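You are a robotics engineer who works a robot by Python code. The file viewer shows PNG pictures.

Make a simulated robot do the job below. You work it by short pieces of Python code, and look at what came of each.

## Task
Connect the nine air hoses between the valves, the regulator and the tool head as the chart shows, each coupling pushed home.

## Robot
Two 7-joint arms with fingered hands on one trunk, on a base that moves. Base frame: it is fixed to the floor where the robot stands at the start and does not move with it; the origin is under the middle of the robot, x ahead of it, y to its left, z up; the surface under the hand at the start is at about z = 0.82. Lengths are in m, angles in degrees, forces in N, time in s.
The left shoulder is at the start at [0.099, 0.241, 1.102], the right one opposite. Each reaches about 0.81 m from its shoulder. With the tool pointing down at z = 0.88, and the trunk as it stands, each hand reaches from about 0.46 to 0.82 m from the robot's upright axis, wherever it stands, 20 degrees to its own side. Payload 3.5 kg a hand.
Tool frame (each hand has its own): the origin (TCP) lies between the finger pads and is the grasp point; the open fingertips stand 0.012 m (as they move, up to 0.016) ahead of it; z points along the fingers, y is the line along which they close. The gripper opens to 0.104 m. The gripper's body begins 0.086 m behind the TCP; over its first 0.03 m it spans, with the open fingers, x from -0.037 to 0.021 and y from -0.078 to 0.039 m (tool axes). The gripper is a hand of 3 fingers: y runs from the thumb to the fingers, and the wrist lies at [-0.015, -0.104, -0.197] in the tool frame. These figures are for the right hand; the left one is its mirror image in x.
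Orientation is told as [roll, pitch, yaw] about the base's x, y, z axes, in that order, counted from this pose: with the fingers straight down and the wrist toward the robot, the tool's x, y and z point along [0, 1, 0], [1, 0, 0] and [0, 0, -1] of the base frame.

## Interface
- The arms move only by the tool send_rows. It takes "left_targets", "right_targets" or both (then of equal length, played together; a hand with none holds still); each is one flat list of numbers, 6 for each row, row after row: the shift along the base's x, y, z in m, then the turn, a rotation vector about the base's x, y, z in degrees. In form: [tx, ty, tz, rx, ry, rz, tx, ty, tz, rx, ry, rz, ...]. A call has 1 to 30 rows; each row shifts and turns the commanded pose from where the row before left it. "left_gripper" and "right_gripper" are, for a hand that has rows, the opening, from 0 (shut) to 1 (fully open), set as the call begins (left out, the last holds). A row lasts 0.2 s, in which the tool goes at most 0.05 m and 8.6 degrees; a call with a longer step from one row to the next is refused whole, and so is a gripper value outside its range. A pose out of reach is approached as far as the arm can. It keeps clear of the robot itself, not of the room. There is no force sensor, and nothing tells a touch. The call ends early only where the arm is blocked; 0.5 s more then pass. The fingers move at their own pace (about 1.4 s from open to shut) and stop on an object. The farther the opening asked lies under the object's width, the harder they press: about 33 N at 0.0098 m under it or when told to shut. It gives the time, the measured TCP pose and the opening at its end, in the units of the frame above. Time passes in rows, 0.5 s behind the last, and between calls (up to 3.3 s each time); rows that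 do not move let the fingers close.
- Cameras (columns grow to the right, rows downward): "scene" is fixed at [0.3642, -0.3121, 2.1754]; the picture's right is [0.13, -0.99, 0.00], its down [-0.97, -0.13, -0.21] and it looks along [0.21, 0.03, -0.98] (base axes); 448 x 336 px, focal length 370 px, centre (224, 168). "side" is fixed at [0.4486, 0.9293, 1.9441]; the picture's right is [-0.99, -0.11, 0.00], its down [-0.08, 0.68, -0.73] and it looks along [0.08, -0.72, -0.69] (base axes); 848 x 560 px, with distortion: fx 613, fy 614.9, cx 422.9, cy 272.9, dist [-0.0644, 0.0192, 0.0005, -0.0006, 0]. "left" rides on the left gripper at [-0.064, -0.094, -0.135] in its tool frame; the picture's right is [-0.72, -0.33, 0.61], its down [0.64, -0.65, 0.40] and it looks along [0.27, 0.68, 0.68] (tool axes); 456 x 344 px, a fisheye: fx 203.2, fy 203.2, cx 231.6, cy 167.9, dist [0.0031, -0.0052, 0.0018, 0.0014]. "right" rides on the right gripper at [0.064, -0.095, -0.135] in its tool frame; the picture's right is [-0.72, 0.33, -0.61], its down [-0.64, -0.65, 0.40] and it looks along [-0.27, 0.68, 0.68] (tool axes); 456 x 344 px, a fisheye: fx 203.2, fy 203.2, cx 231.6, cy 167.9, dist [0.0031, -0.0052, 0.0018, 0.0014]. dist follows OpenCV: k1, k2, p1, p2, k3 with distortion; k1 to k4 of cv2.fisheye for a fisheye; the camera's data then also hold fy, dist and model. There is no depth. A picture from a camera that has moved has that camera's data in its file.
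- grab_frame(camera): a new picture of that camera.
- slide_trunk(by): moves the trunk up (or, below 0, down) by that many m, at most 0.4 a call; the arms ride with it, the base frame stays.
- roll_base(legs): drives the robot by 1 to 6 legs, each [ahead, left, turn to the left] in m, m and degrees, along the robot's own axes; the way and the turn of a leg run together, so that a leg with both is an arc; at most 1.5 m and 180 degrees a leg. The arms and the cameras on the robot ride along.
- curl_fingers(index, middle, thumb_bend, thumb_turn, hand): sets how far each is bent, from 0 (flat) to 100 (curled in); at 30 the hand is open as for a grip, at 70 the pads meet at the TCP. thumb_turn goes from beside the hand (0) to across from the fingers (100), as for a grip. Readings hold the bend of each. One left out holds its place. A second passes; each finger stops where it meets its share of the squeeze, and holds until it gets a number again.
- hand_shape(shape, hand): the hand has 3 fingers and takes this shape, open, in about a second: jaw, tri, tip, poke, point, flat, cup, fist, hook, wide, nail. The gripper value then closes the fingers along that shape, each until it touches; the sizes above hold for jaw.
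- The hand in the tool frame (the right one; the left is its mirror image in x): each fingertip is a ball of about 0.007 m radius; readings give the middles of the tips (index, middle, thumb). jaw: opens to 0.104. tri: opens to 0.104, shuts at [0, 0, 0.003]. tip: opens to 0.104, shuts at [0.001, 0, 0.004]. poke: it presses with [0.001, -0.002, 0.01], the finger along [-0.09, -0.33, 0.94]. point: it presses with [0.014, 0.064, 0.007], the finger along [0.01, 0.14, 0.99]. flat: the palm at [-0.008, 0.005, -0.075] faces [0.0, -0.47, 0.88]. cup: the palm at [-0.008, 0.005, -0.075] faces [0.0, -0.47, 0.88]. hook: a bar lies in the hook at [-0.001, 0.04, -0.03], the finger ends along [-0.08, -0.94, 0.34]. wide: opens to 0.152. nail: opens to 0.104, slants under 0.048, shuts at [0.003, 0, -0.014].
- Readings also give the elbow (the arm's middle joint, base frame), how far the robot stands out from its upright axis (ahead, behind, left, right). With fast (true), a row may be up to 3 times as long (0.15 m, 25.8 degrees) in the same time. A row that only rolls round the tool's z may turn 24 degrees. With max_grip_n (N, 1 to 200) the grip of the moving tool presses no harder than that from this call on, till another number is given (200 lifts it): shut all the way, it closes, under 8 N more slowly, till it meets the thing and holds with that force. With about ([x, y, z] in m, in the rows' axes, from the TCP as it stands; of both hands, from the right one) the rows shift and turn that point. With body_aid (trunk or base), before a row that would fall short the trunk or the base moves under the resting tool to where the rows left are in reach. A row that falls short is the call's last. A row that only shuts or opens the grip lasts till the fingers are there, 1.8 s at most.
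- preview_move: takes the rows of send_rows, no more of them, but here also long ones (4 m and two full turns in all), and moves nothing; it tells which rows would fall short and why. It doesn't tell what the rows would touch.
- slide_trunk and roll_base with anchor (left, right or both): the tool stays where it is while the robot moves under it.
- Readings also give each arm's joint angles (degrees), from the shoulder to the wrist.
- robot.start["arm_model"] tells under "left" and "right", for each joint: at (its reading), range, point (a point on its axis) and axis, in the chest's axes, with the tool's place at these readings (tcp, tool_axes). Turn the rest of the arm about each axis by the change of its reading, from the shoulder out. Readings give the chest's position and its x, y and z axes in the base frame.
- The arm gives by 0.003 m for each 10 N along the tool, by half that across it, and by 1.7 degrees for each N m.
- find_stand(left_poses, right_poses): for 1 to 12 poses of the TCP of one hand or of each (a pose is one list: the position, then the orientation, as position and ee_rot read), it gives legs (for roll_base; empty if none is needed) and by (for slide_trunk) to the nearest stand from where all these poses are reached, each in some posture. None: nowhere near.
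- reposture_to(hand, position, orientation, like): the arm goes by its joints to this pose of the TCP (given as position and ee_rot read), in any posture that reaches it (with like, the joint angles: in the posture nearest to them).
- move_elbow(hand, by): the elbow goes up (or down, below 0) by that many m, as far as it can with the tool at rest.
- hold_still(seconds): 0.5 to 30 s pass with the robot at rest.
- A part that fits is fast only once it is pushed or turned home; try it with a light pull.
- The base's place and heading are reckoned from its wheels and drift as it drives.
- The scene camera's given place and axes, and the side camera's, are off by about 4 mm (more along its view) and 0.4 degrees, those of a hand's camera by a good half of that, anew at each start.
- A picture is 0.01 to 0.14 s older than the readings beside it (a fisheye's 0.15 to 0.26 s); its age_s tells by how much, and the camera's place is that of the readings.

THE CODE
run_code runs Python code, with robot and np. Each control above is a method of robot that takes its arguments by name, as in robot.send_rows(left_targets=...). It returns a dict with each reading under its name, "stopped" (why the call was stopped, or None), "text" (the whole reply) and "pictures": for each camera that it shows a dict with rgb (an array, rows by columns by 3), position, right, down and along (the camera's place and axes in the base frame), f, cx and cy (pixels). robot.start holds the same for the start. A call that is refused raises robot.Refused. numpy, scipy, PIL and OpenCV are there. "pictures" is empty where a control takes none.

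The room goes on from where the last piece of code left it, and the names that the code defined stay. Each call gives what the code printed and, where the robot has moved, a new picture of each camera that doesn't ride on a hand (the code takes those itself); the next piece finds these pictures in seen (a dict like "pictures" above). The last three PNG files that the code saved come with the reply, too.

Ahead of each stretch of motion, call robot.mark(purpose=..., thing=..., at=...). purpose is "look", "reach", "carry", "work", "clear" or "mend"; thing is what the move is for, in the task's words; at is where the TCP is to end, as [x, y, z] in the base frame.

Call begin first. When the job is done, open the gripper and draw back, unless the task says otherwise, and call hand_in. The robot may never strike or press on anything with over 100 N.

Request:
begin()

```text
The code runs in /workdir/runs/start0.
time_s: 0.0
left_position: [0.4724, 0.017, 1.261]
left_ee_rot: [0.1, 0.0, 0.1]
left_finger_gap: 0.1038
left_shape: jaw
left_bend: [30.0, 30.0, 30.0, 97.0]
left_fingertips: [[-0.0057, 0.058, 0.0033], [0.0107, 0.0599, 0.004], [0.0004, -0.0597, 0.0022]]
left_joint angles: [138.9, 7.1, -63.6, 75.7, 82.1, -115.2, 66.6]
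left_elbow: [0.3347, 0.2527, 1.2916]
right_position: [0.3916, -0.4086, 1.2162]
right_ee_rot: [0.1, 0.0, 0.0]
right_finger_gap: 0.1035
right_shape: jaw
right_bend: [30.0, 30.0, 30.0, 97.0]
right_fingertips: [[0.0058, 0.0583, 0.0022], [-0.0108, 0.059, 0.0041], [-0.0005, -0.0591, 0.0024]]
right_joint angles: [34.8, 120.5, 18.2, 102.5, -61.1, 84.7, -160.0]
right_elbow: [0.0631, -0.497, 1.2613]
trunk travel left (down, up): [-0.2, 0.554]
robot x, y, heading: [0.0001, 0.0003, 0.1]
stands out: [0.549, 0.24, 0.325, 0.57]
chest position: [0.0801, 0.0002, 1.1059]
chest axes: [[0.9752, 0.0, -0.2213], [0.0, 1.0, 0.0], [0.2213, 0.0, 0.9752]]
at 0 s; pictures: scene, side
```

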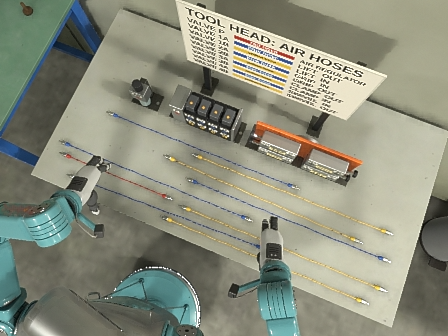

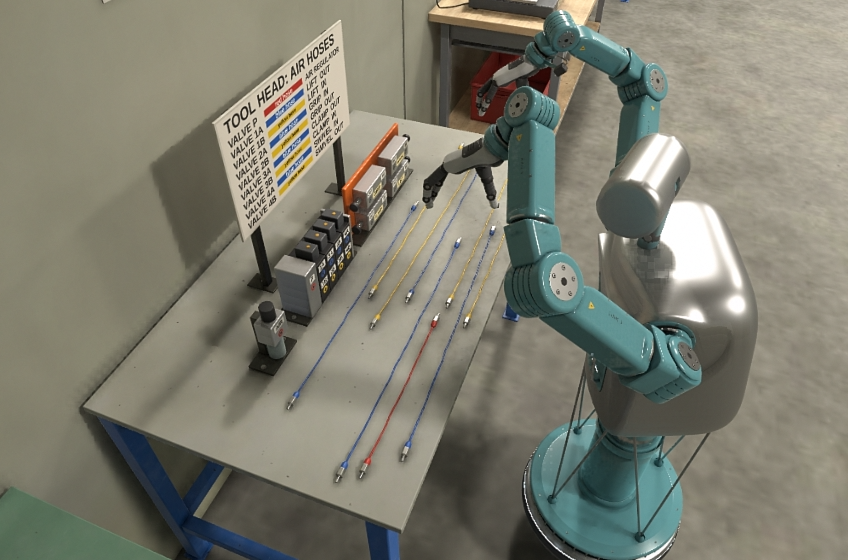

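```python
import cv2, pickle
from PIL import Image
print(robot.start.keys())
for k,v in robot.start.items():
    if k not in('pictures','text'): print(k,v)
P={}
for c in ['scene','side','left','right']:
    r=robot.grab_frame(camera=c)
    P[c]=r['pictures'][c]
    print(c,{k:v for k,v in P[c].items() if k!='rgb'})
def save(img,name,s=1):
    if s!=1: img=cv2.resize(img,None,fx=s,fy=s,interpolation=cv2.INTER_CUBIC)
    Image.fromarray(img).save(name)
save(P['scene']['rgb'],'scene.png',3.5)
save(P['side']['rgb'][0:500,180:560],'side.png',3)
save(np.hstack([P['left']['rgb'],P['right']['rgb']]),'hands.png',2)
```

```text
dict_keys(['stopped', 'text', 'time_s', 'left_position', 'left_ee_rot', 'left_finger_gap', 'left_shape', 'left_bend', 'left_fingertips', 'left_joint angles', 'left_elbow', 'right_position', 'right_ee_rot', 'right_finger_gap', 'right_shape', 'right_bend', 'right_fingertips', 'right_joint angles', 'right_elbow', 'trunk travel left (down, up)', 'robot x, y, heading', 'stands out', 'chest position', 'chest axes', 'pictures', 'arm_model'])
stopped None
time_s 0.0
left_position [0.4724, 0.017, 1.261]
left_ee_rot [0.1, 0.0, 0.1]
left_finger_gap 0.1038
left_shape jaw
left_bend [30.0, 30.0, 30.0, 97.0]
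left_fingertips [[-0.0057, 0.058, 0.0033], [0.0107, 0.0599, 0.004], [0.0004, -0.0597, 0.0022]]
left_joint angles [138.9, 7.1, -63.6, 75.7, 82.1, -115.2, 66.6]
left_elbow [0.3347, 0.2527, 1.2916]
right_position [0.3916, -0.4086, 1.2162]
right_ee_rot [0.1, 0.0, 0.0]
right_finger_gap 0.1035
right_shape jaw
right_bend [30.0, 30.0, 30.0, 97.0]
right_fingertips [[0.0058, 0.0583, 0.0022], [-0.0108, 0.059, 0.0041], [-0.0005, -0.0591, 0.0024]]
right_joint angles [34.8, 120.5, 18.2, 102.5, -61.1, 84.7, -160.0]
right_elbow [0.0631, -0.497, 1.2613]
trunk travel left (down, up) [-0.2, 0.554]
robot x, y, heading [0.0001, 0.0003, 0.1]
stands out [0.549, 0.24, 0.325, 0.57]
chest position [0.0801, 0.0002, 1.1059]
chest axes [[0.9752, 0.0, -0.2213], [0.0, 1.0, 0.0], [0.2213, 0.0, 0.9752]]
arm_model {'left': {'at': [138.93, 7.09, -63.65, 75.67, 82.15, -115.17, 66.65], 'range': [[-66.0, 170.0], [-23.0, 147.0], [-147.0, 147.0], [2.0, 144.0], [-164.0, 164.0], [-115.0, 115.0], [-172.0, 172.0]], 'point': [[0.02, 0.1735, 0.0], [0.02, 0.2405, 0.0], [0.079, 0.2517, 0.0677], [0.2091, 0.2522, 0.2364], [0.2209, 0.1879, 0.3034], [0.2034, 0.0306, 0.4072], [0.2454, 0.0306, 0.3717]], 'axis': [[0.0, -1.0, 0.0], [-0.7538, 0.0, 0.657], [-0.652, -0.1234, -0.7481], [0.7115, -0.4405, -0.5475], [0.0925, 0.8311, -0.5484], [-0.5928, -0.3965, -0.7009], [-0.7634, -0.0005, 0.6459]], 'slides': [False, False, False, False, False, False, False], 'tcp': [0.3488, 0.0156, 0.2379], 'tool_axes': [[-0.0005, 1.0, 0.0002], [0.9753, 0.0005, 0.221], [0.221, 0.0003, -0.9753]]}, 'right': {'at': [34.76, 120.45, 18.24, 102.47, -61.08, 84.73, -160.0], 'range': [[-66.0, 170.0], [-23.0, 147.0], [-147.0, 147.0], [2.0, 144.0], [-164.0, 164.0], [-115.0, 115.0], [-172.0, 172.0]], 'point': [[0.02, -0.1735, 0.0], [0.02, -0.2405, 0.0], [-0.0061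, -0.3185, 0.0377], [-0.0491, -0.496, 0.1475], [0.0067, -0.4888, 0.2223], [0.1343, -0.4242, 0.3463], [0.1763, -0.4242, 0.3108]], 'axis': [[0.0, -1.0, 0.0], [-0.8216, 0.0, -0.5701], [-0.2889, -0.862, 0.4164], [-0.7239, 0.4814, 0.4942], [0.6741, 0.3411, 0.6552], [-0.2216, 0.9395, -0.2611], [0.7636, 0.0006, -0.6457]], 'slides': [False, False, False, False, False, False, False], 'tcp': [0.2798, -0.409, 0.1771], 'tool_axes': [[-0.0008, 1.0, 0.0], [0.9752, 0.0008, 0.2213], [0.2213, 0.0002, -0.9752]]}}
scene {'position': array([ 0.3642, -0.3121,  2.1754]), 'right': array([ 0.1343, -0.9909,  0.    ]), 'down': array([-0.9682, -0.1313, -0.2129]), 'along': array([ 0.2109,  0.0286, -0.9771]), 'f': 370.0, 'cx': 224.0, 'cy': 168.0, 'age_s': 0.025}
side {'position': array([0.4486, 0.9293, 1.9441]), 'right': array([-0.9939, -0.1101,  0.    ]), 'down': array([-0.0757,  0.683 , -0.7265]), 'along': array([ 0.08  , -0.7221, -0.6872]), 'f': 613.0, 'cx': 422.9, 'cy': 272.9, 'fy': 614.9, 'dist': array([-0.0644,  0.0192,  0.0005, -0.0006,  0.    ]), 'model': 'radial', 'age_s': 0.04}
left {'position': array([ 0.3775, -0.0485,  1.3954]), 'right': array([-0.3265, -0.7196, -0.6129]), 'down': array([-0.6532,  0.6404, -0.404 ]), 'along': array([ 0.6832,  0.2684, -0.6791]), 'f': 203.2, 'cx': 231.6, 'cy': 167.9, 'fy': 203.2, 'dist': array([ 0.0031, -0.0052,  0.0018,  0.0014]), 'model': 'fisheye', 'age_s': 0.194}
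right {'position': array([ 0.2975, -0.3439,  1.3498]), 'right': array([ 0.3261, -0.7196,  0.613 ]), 'down': array([-0.6524, -0.6407, -0.405 ]), 'along': array([ 0.6842, -0.2678, -0.6784]), 'f': 203.2, 'cx': 231.6, 'cy': 167.9, 'fy': 203.2, 'dist': array([ 0.0031, -0.0052,  0.0018,  0.0014]), 'model': 'fisheye', 'age_s': 0.223}
at 0 s; pictures: scene.png, side.png, hands.png
```

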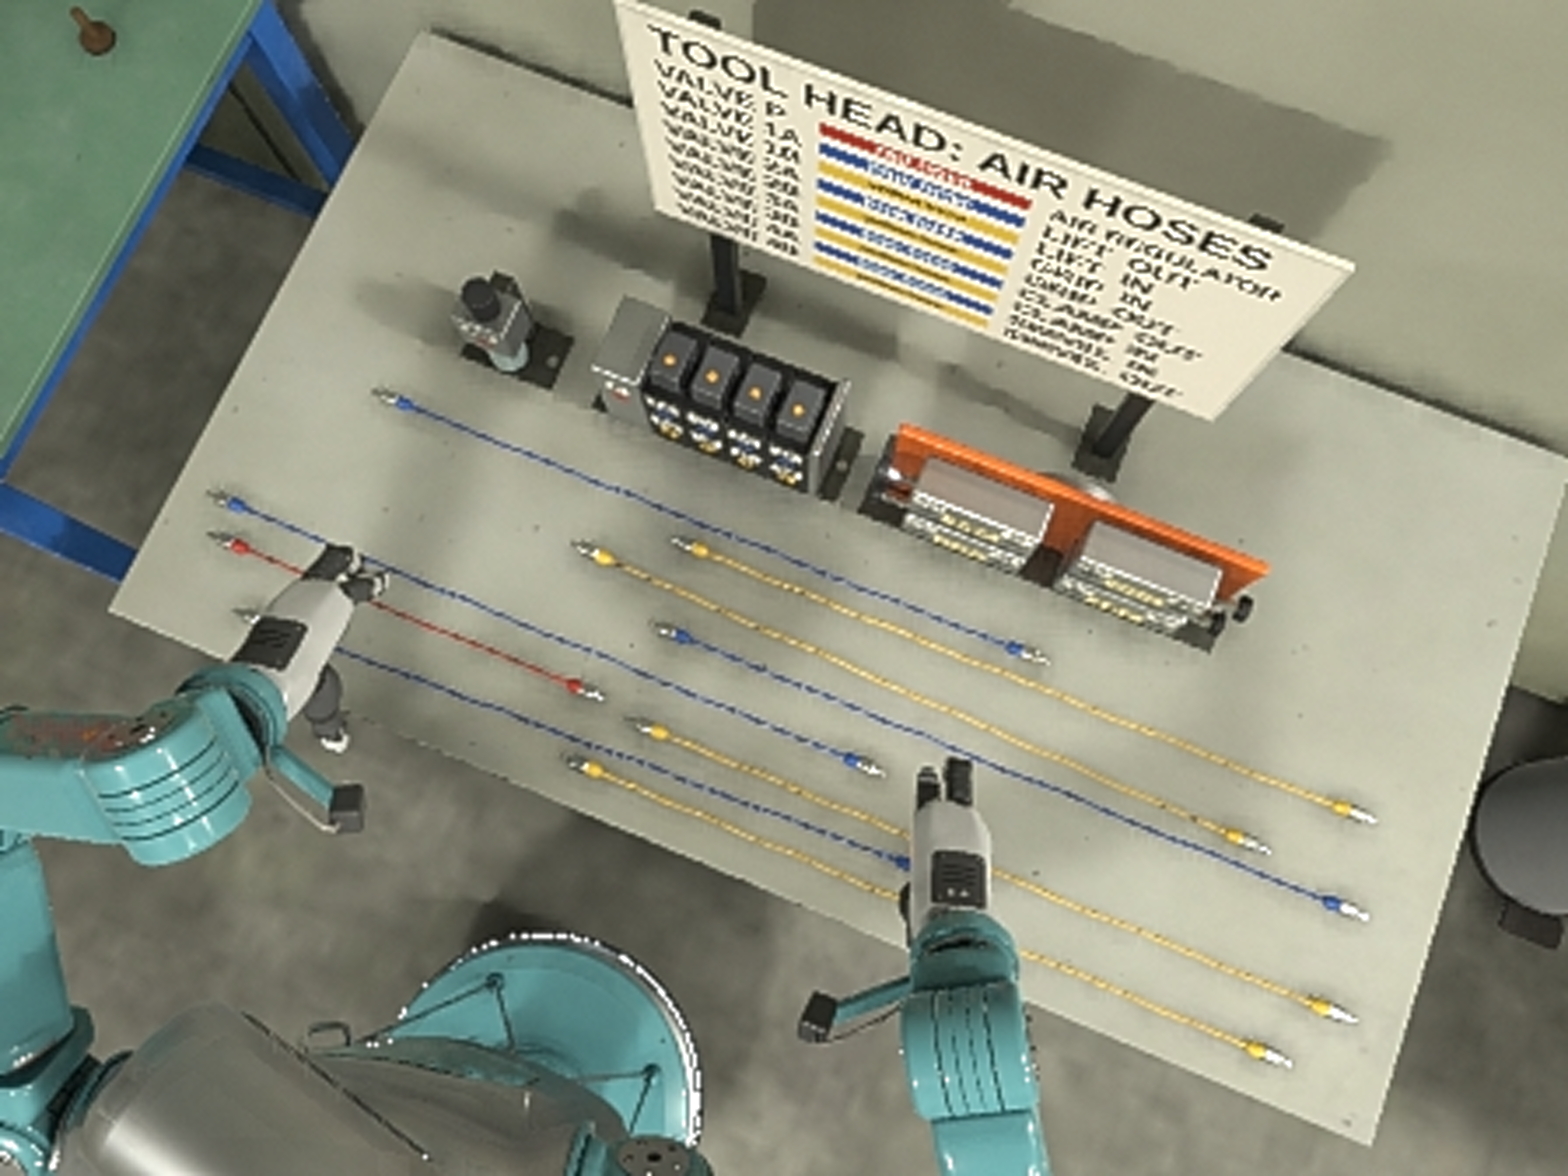

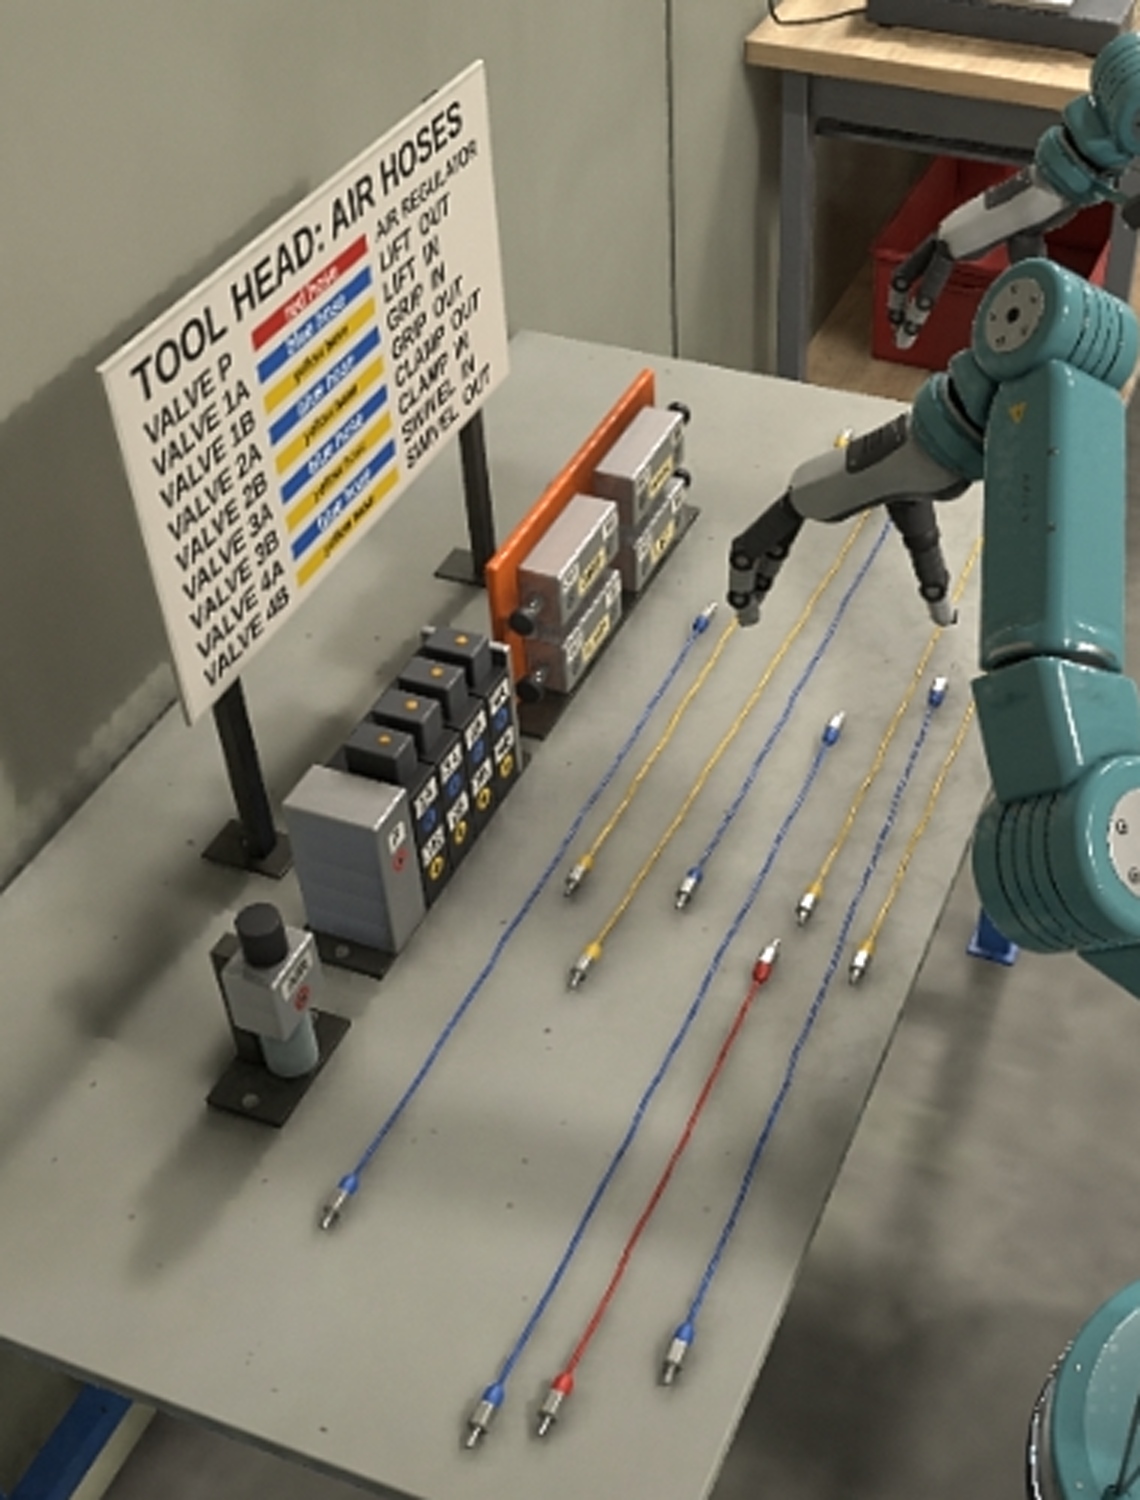

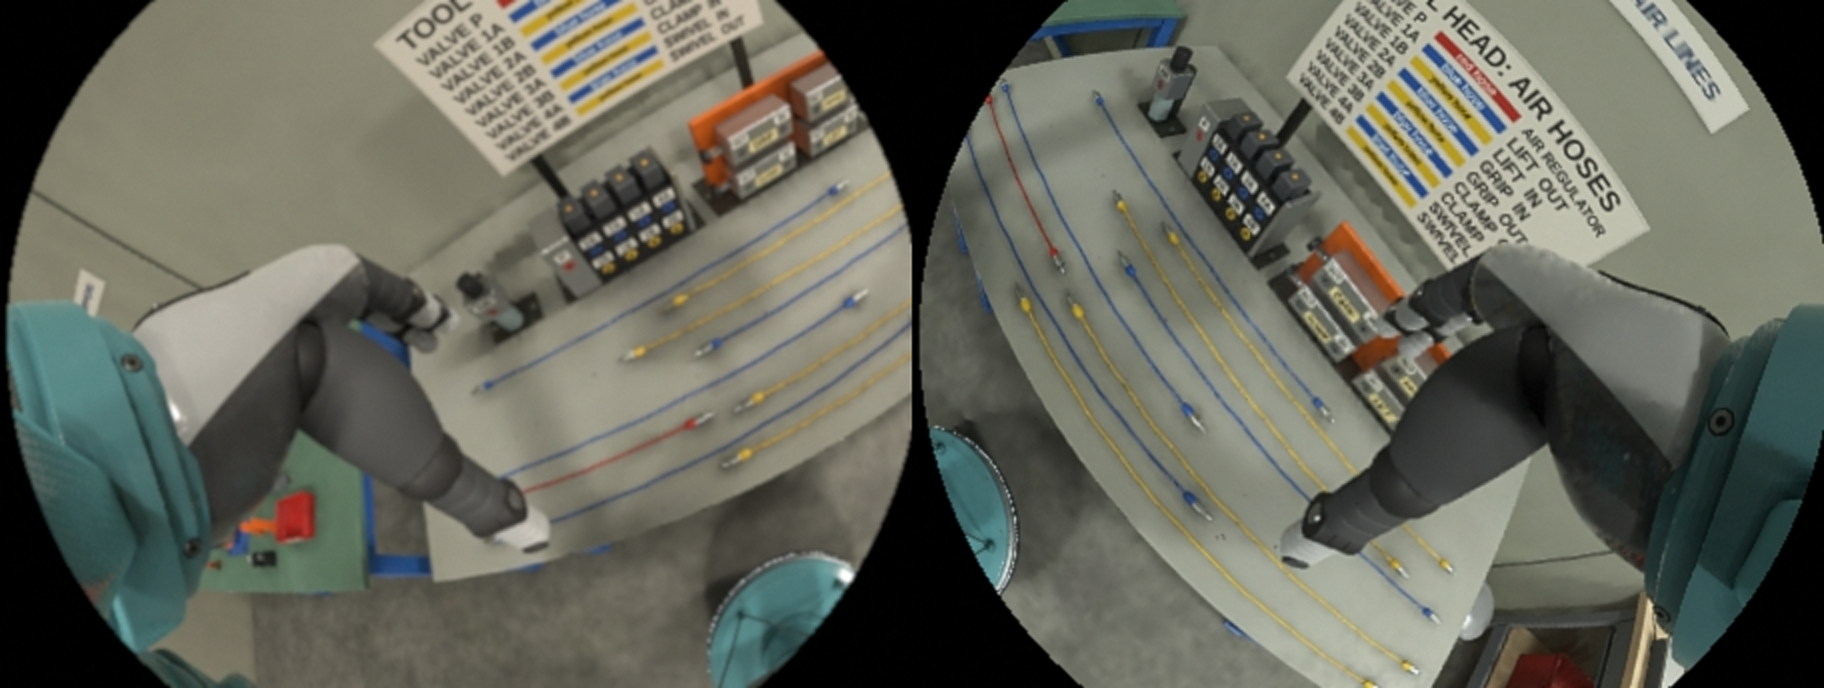

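```python
lib = r'''
import numpy as np, cv2
from PIL import Image
from scipy.spatial.transform import Rotation as Rot
from scipy.optimize import least_squares
def camR(c): 
    R=np.array([c['right'],c['down'],c['along']],float)
    u,s,vt=np.linalg.svd(R); return u@vt
def proj(c,X):
    X=np.asarray(X,float); sh=X.shape[:-1]; X=X.reshape(-1,3)
    p=(X-c['position'])@camR(c).T
    m=c.get('model'); f=c['f']; fy=c.get('fy',f)
    if m=='fisheye':
        r=np.hypot(p[:,0],p[:,1])+1e-12; th=np.arctan2(r,p[:,2]); k=c['dist']
        td=th*(1+k[0]*th**2+k[1]*th**4+k[2]*th**6+k[3]*th**8)
        x=p[:,0]/r*td; y=p[:,1]/r*td
    else:
        x=p[:,0]/p[:,2]; y=p[:,1]/p[:,2]
        if m=='radial':
            k1,k2,p1,p2,k3=c['dist']; r2=x*x+y*y; q=1+k1*r2+k2*r2**2+k3*r2**3
            x,y=x*q+2*p1*x*y+p2*(r2+2*x*x), y*q+p1*(r2+2*y*y)+2*p2*x*y
    return np.stack([f*x+c['cx'],fy*y+c['cy']],-1).reshape(sh+(2,))
def ray(c,uv):
    uv=np.asarray(uv,float); m=c.get('model'); f=c['f']; fy=c.get('fy',f)
    x=(uv[0]-c['cx'])/f; y=(uv[1]-c['cy'])/fy
    if m=='fisheye':
        td=np.hypot(x,y)+1e-12; th=td; k=c['dist']
        for i in range(20): th=td/(1+k[0]*th**2+k[1]*th**4+k[2]*th**6+k[3]*th**8)
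        d=np.array([np.sin(th)*x/td,np.sin(th)*y/td,np.cos(th)])
    else:
        if m=='radial':
            k1,k2,p1,p2,k3=c['dist']; x0,y0=x,y
            for i in range(20):
                r2=x*x+y*y; q=1+k1*r2+k2*r2**2+k3*r2**3
                x,y=(x0-2*p1*x*y-p2*(r2+2*x*x))/q,(y0-p1*(r2+2*y*y)-2*p2*x*y)/q
        d=np.array([x,y,1.]); d/=np.linalg.norm(d)
    return camR(c).T@d
def onplane(c,uv,p0,n):
    d=ray(c,uv); n=np.asarray(n,float); t=(np.asarray(p0)-c['position'])@n/(d@n); return c['position']+t*d
def onz(c,uv,z): return onplane(c,uv,[0,0,z],[0,0,1])
def tri(obs):
    A=np.zeros((3,3)); b=np.zeros(3)
    for c,uv in obs:
        d=ray(c,uv); M=np.eye(3)-np.outer(d,d); A+=M; b+=M@c['position']
    X=np.linalg.solve(A,b)
    X=least_squares(lambda X:np.concatenate([proj(c,X)-uv for c,uv in obs]),X).x
    return X,[np.round(proj(c,X)-uv,1) for c,uv in obs]
def rect(c,o,eu,ev,w,h,res):
    # picture of the plane o+u*eu+v*ev ; u to the right, v downward
    u,v=np.meshgrid(np.arange(int(w/res))*res,np.arange(int(h/res))*res)
    X=np.asarray(o)+u[...,None]*np.asarray(eu)+v[...,None]*np.asarray(ev)
    uv=proj(c,X).astype(np.float32)
    return cv2.remap(c['rgb'],uv[...,0],uv[...,1],cv2.INTER_CUBIC)
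def save(img,name,s=1):
    if s!=1: img=cv2.resize(img,None,fx=s,fy=s,interpolation=cv2.INTER_CUBIC)
    Image.fromarray(np.ascontiguousarray(img)).save(name)
def crop(c,x0,y0,x1,y1,s,grid=10,pts=None):
    im=c['rgb'] if isinstance(c,dict) else c
    u,v=np.meshgrid(x0+np.arange(int((x1-x0)*s))/s,y0+np.arange(int((y1-y0)*s))/s)
    o=cv2.remap(im,u.astype(np.float32),v.astype(np.float32),cv2.INTER_CUBIC)
    if grid:
        for x in range(int(np.ceil(x0/grid))*grid,int(x1),grid):
            X=int((x-x0)*s); cv2.line(o,(X,0),(X,8),(255,0,255),1); cv2.putText(o,str(x),(X-10,20),0,0.38,(255,0,255),1)
        for y in range(int(np.ceil(y0/grid))*grid,int(y1),grid):
            Y=int((y-y0)*s); cv2.line(o,(0,Y),(8,Y),(255,0,255),1); cv2.putText(o,str(y),(10,Y+4),0,0.38,(255,0,255),1)
    if pts is not None:
        for p in np.asarray(pts).reshape(-1,2):
            cv2.drawMarker(o,(int(round((p[0]-x0)*s)),int(round((p[1]-y0)*s))),(0,255,0),cv2.MARKER_CROSS,7,1)
    return o
'''
open('lib.py','w').write(lib); exec(lib)
np.set_printoptions(precision=4,suppress=True,linewidth=160)
P0=dict(P)
S=P['scene'];D=P['side']
for nm,a,b in [('table corner near-left',(110/3.5,610/3.5),(402,531)),('far-left',(422/3.5,31/3.5),(82,406))]:
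    print(nm,tri([(S,np.array(a)),(D,np.array(b))]))
save(crop(S,20,70,250,260,7),'a.png')
save(crop(D,240,190,520,500,4.5),'b.png')
save(crop(S,220,110,420,320,7),'c.png')
```

```text
table corner near-left (array([0.541 , 0.4418, 0.8119]), [array([ 0.2, -0.9]), array([0.5, 0.1])])
far-left (array([1.286 , 0.2485, 0.8081]), [array([ 0.2, -2.4]), array([1.1, 0.6])])
at 0 s; pictures: a.png, b.png, c.png
```

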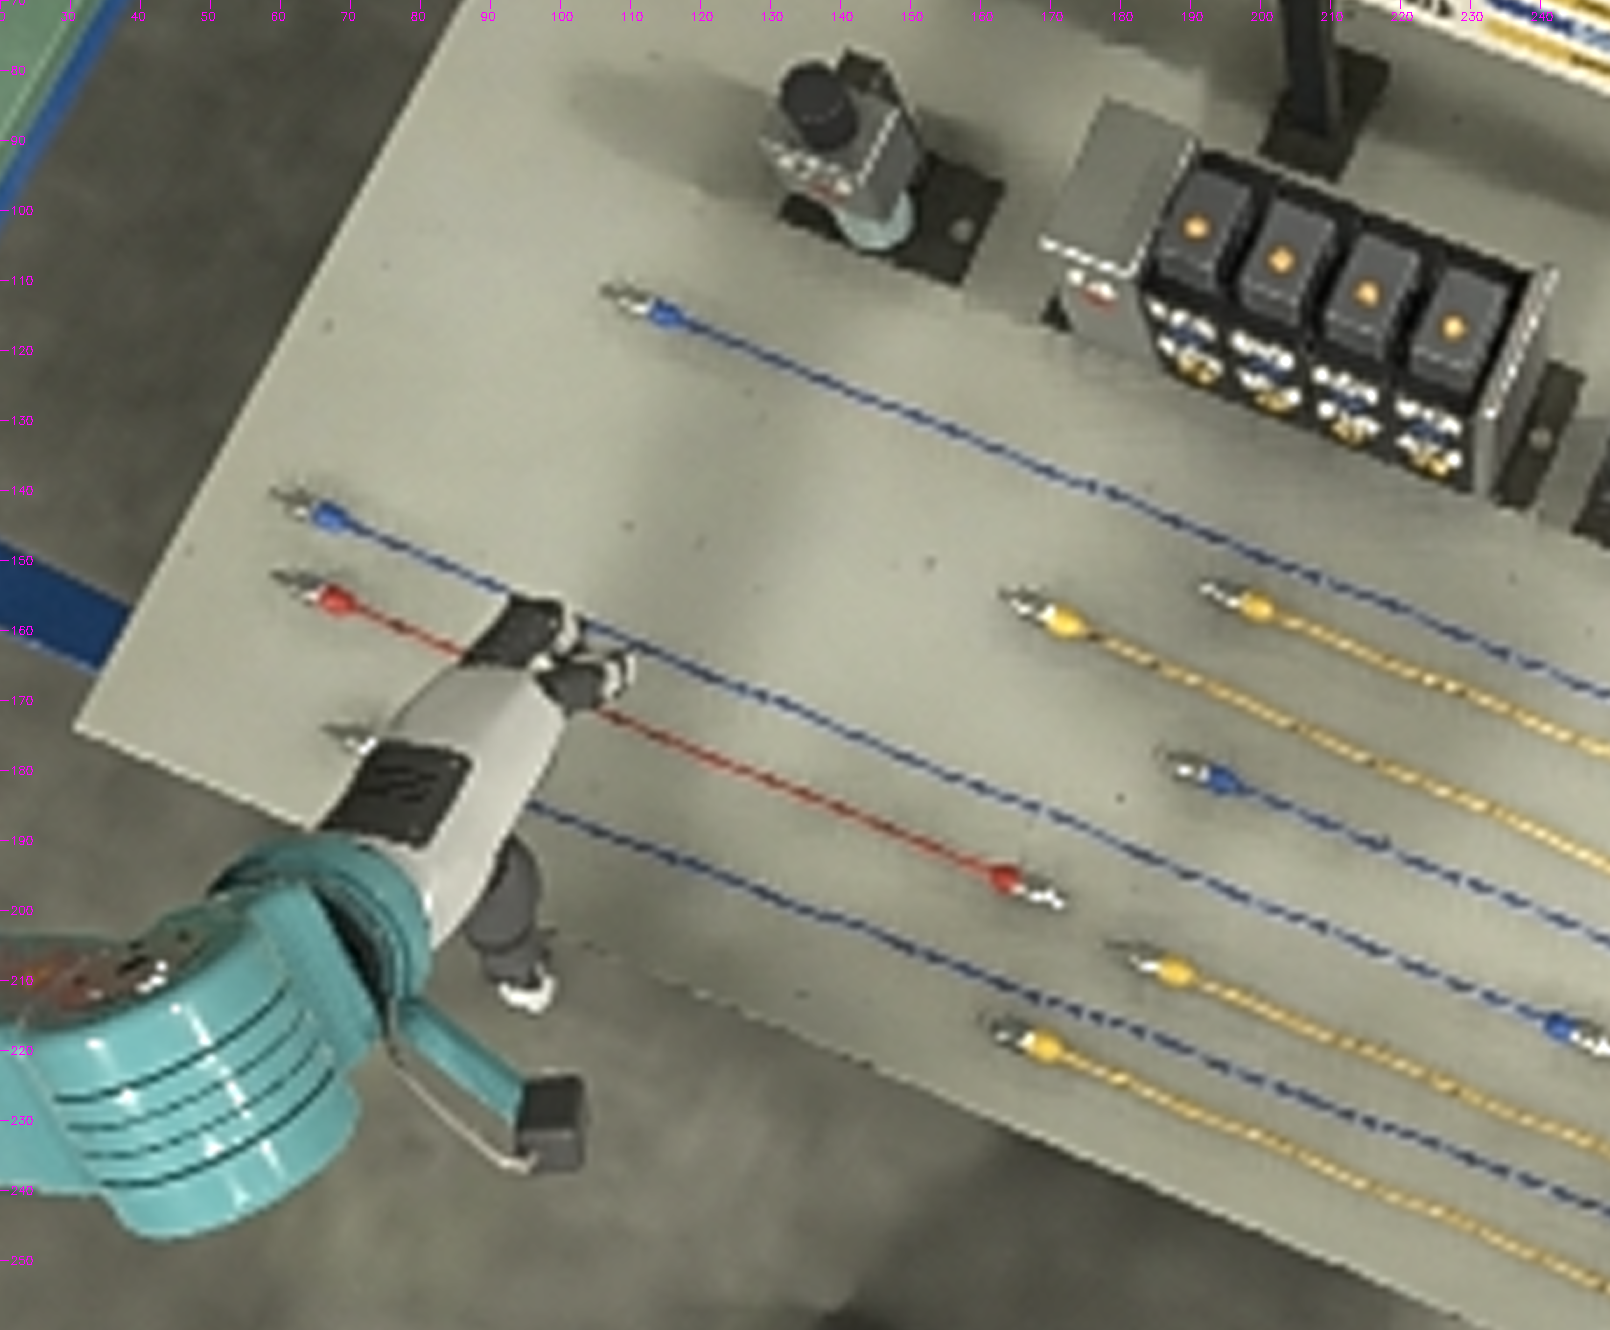

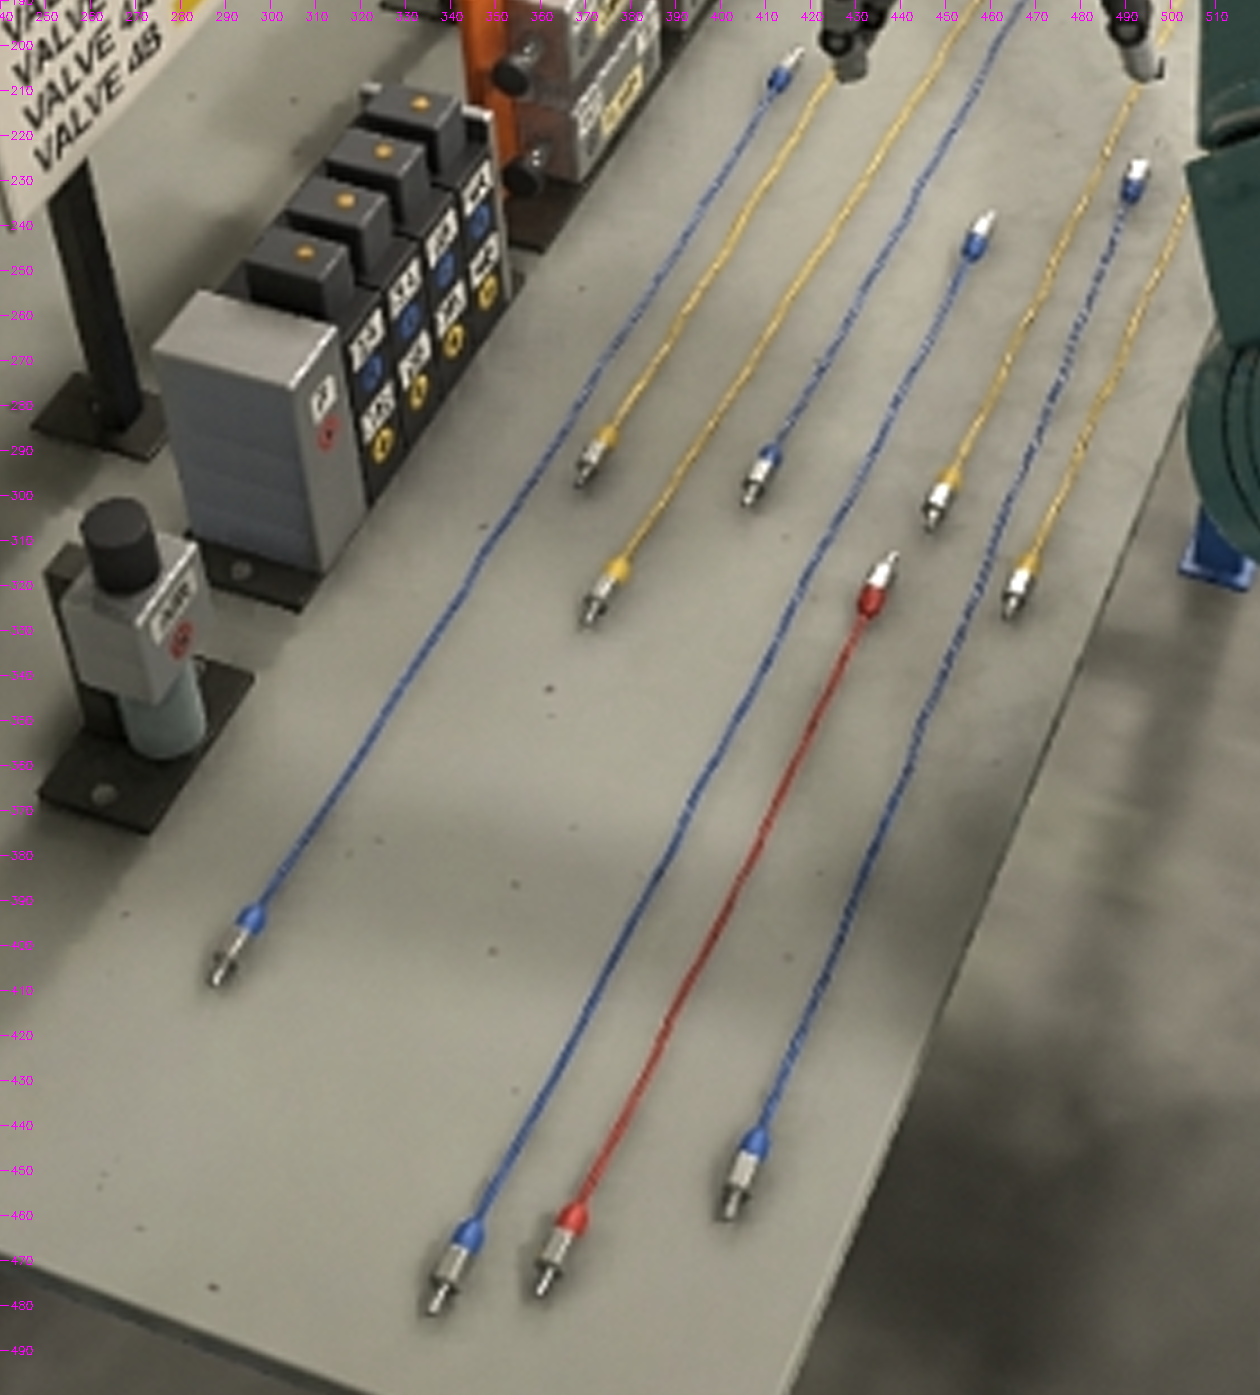

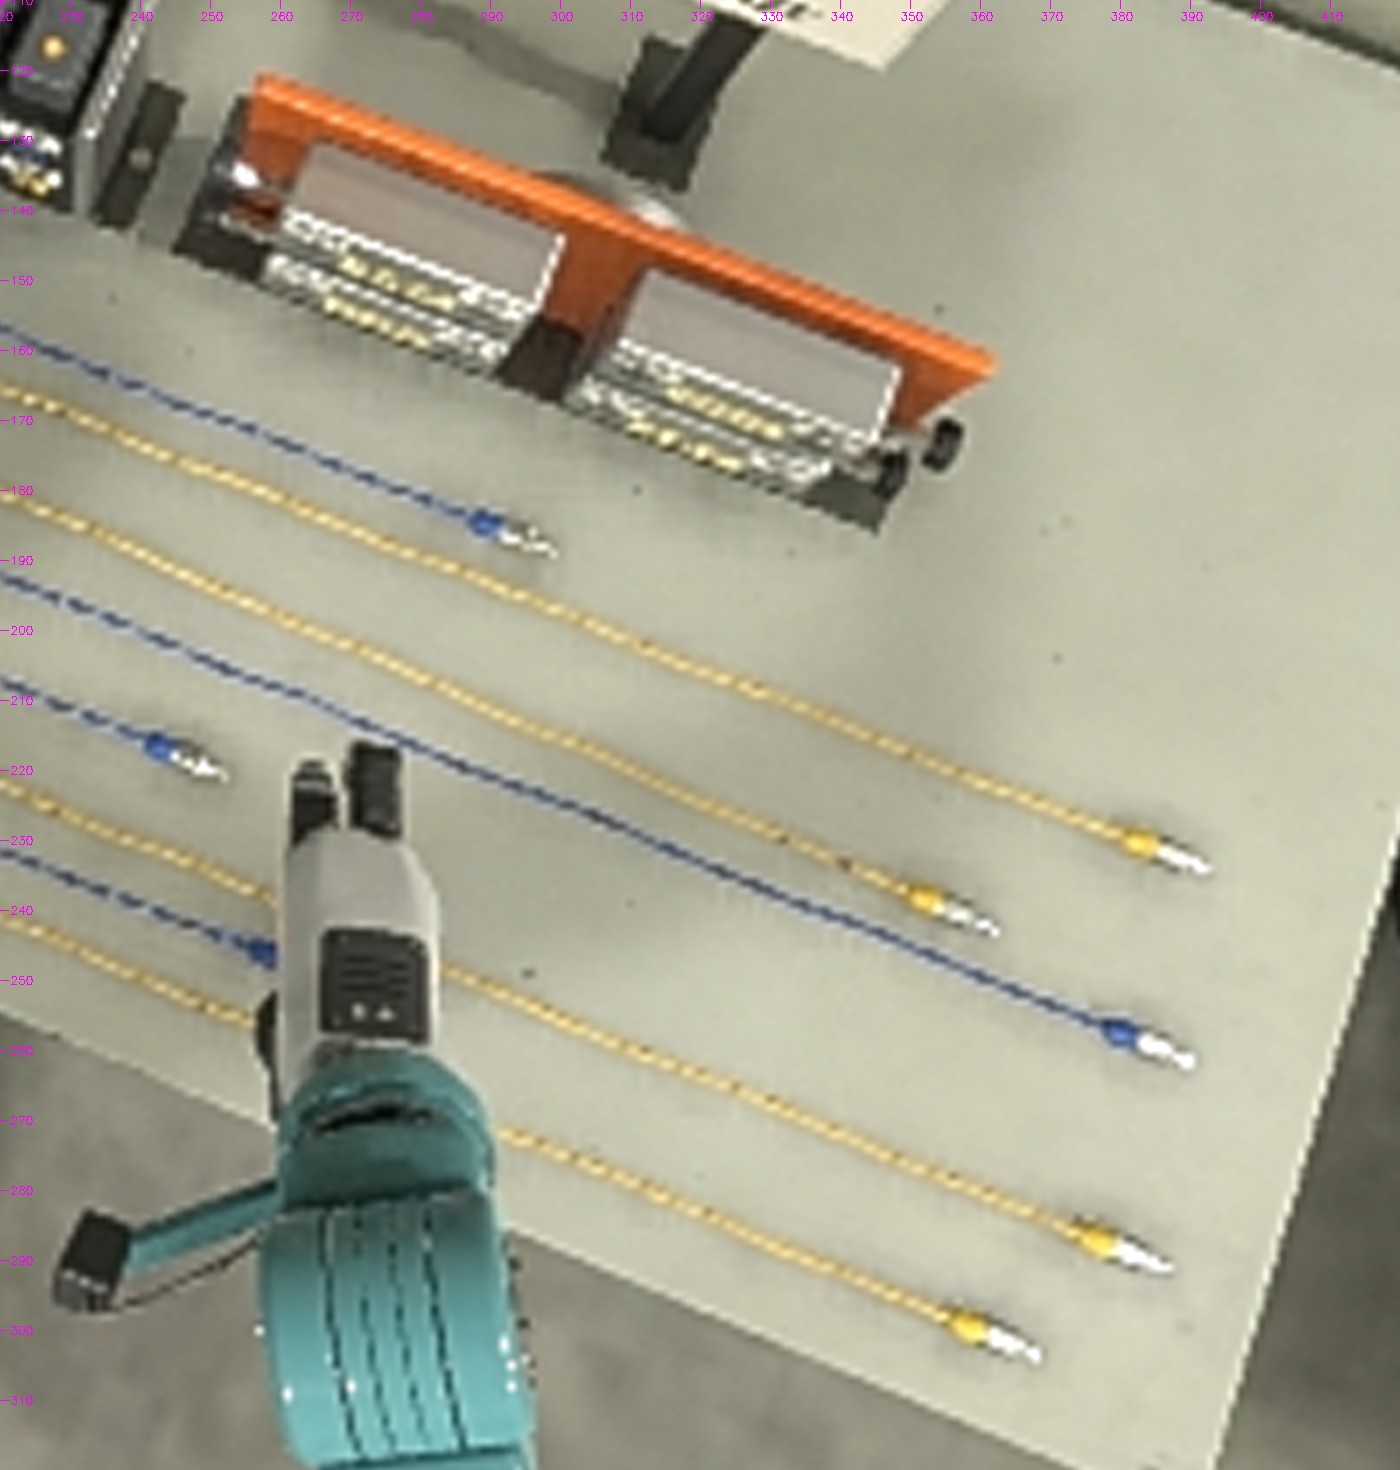

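```python
L=P['left'];R=P['right']
save(crop(L,220,20,456,250,7),'a.png')
save(crop(R,20,10,270,270,6),'b.png')
save(crop(D,330,110,430,250,10),'c.png')
```

```text
at 0 s; pictures: a.png, b.png, c.png
```

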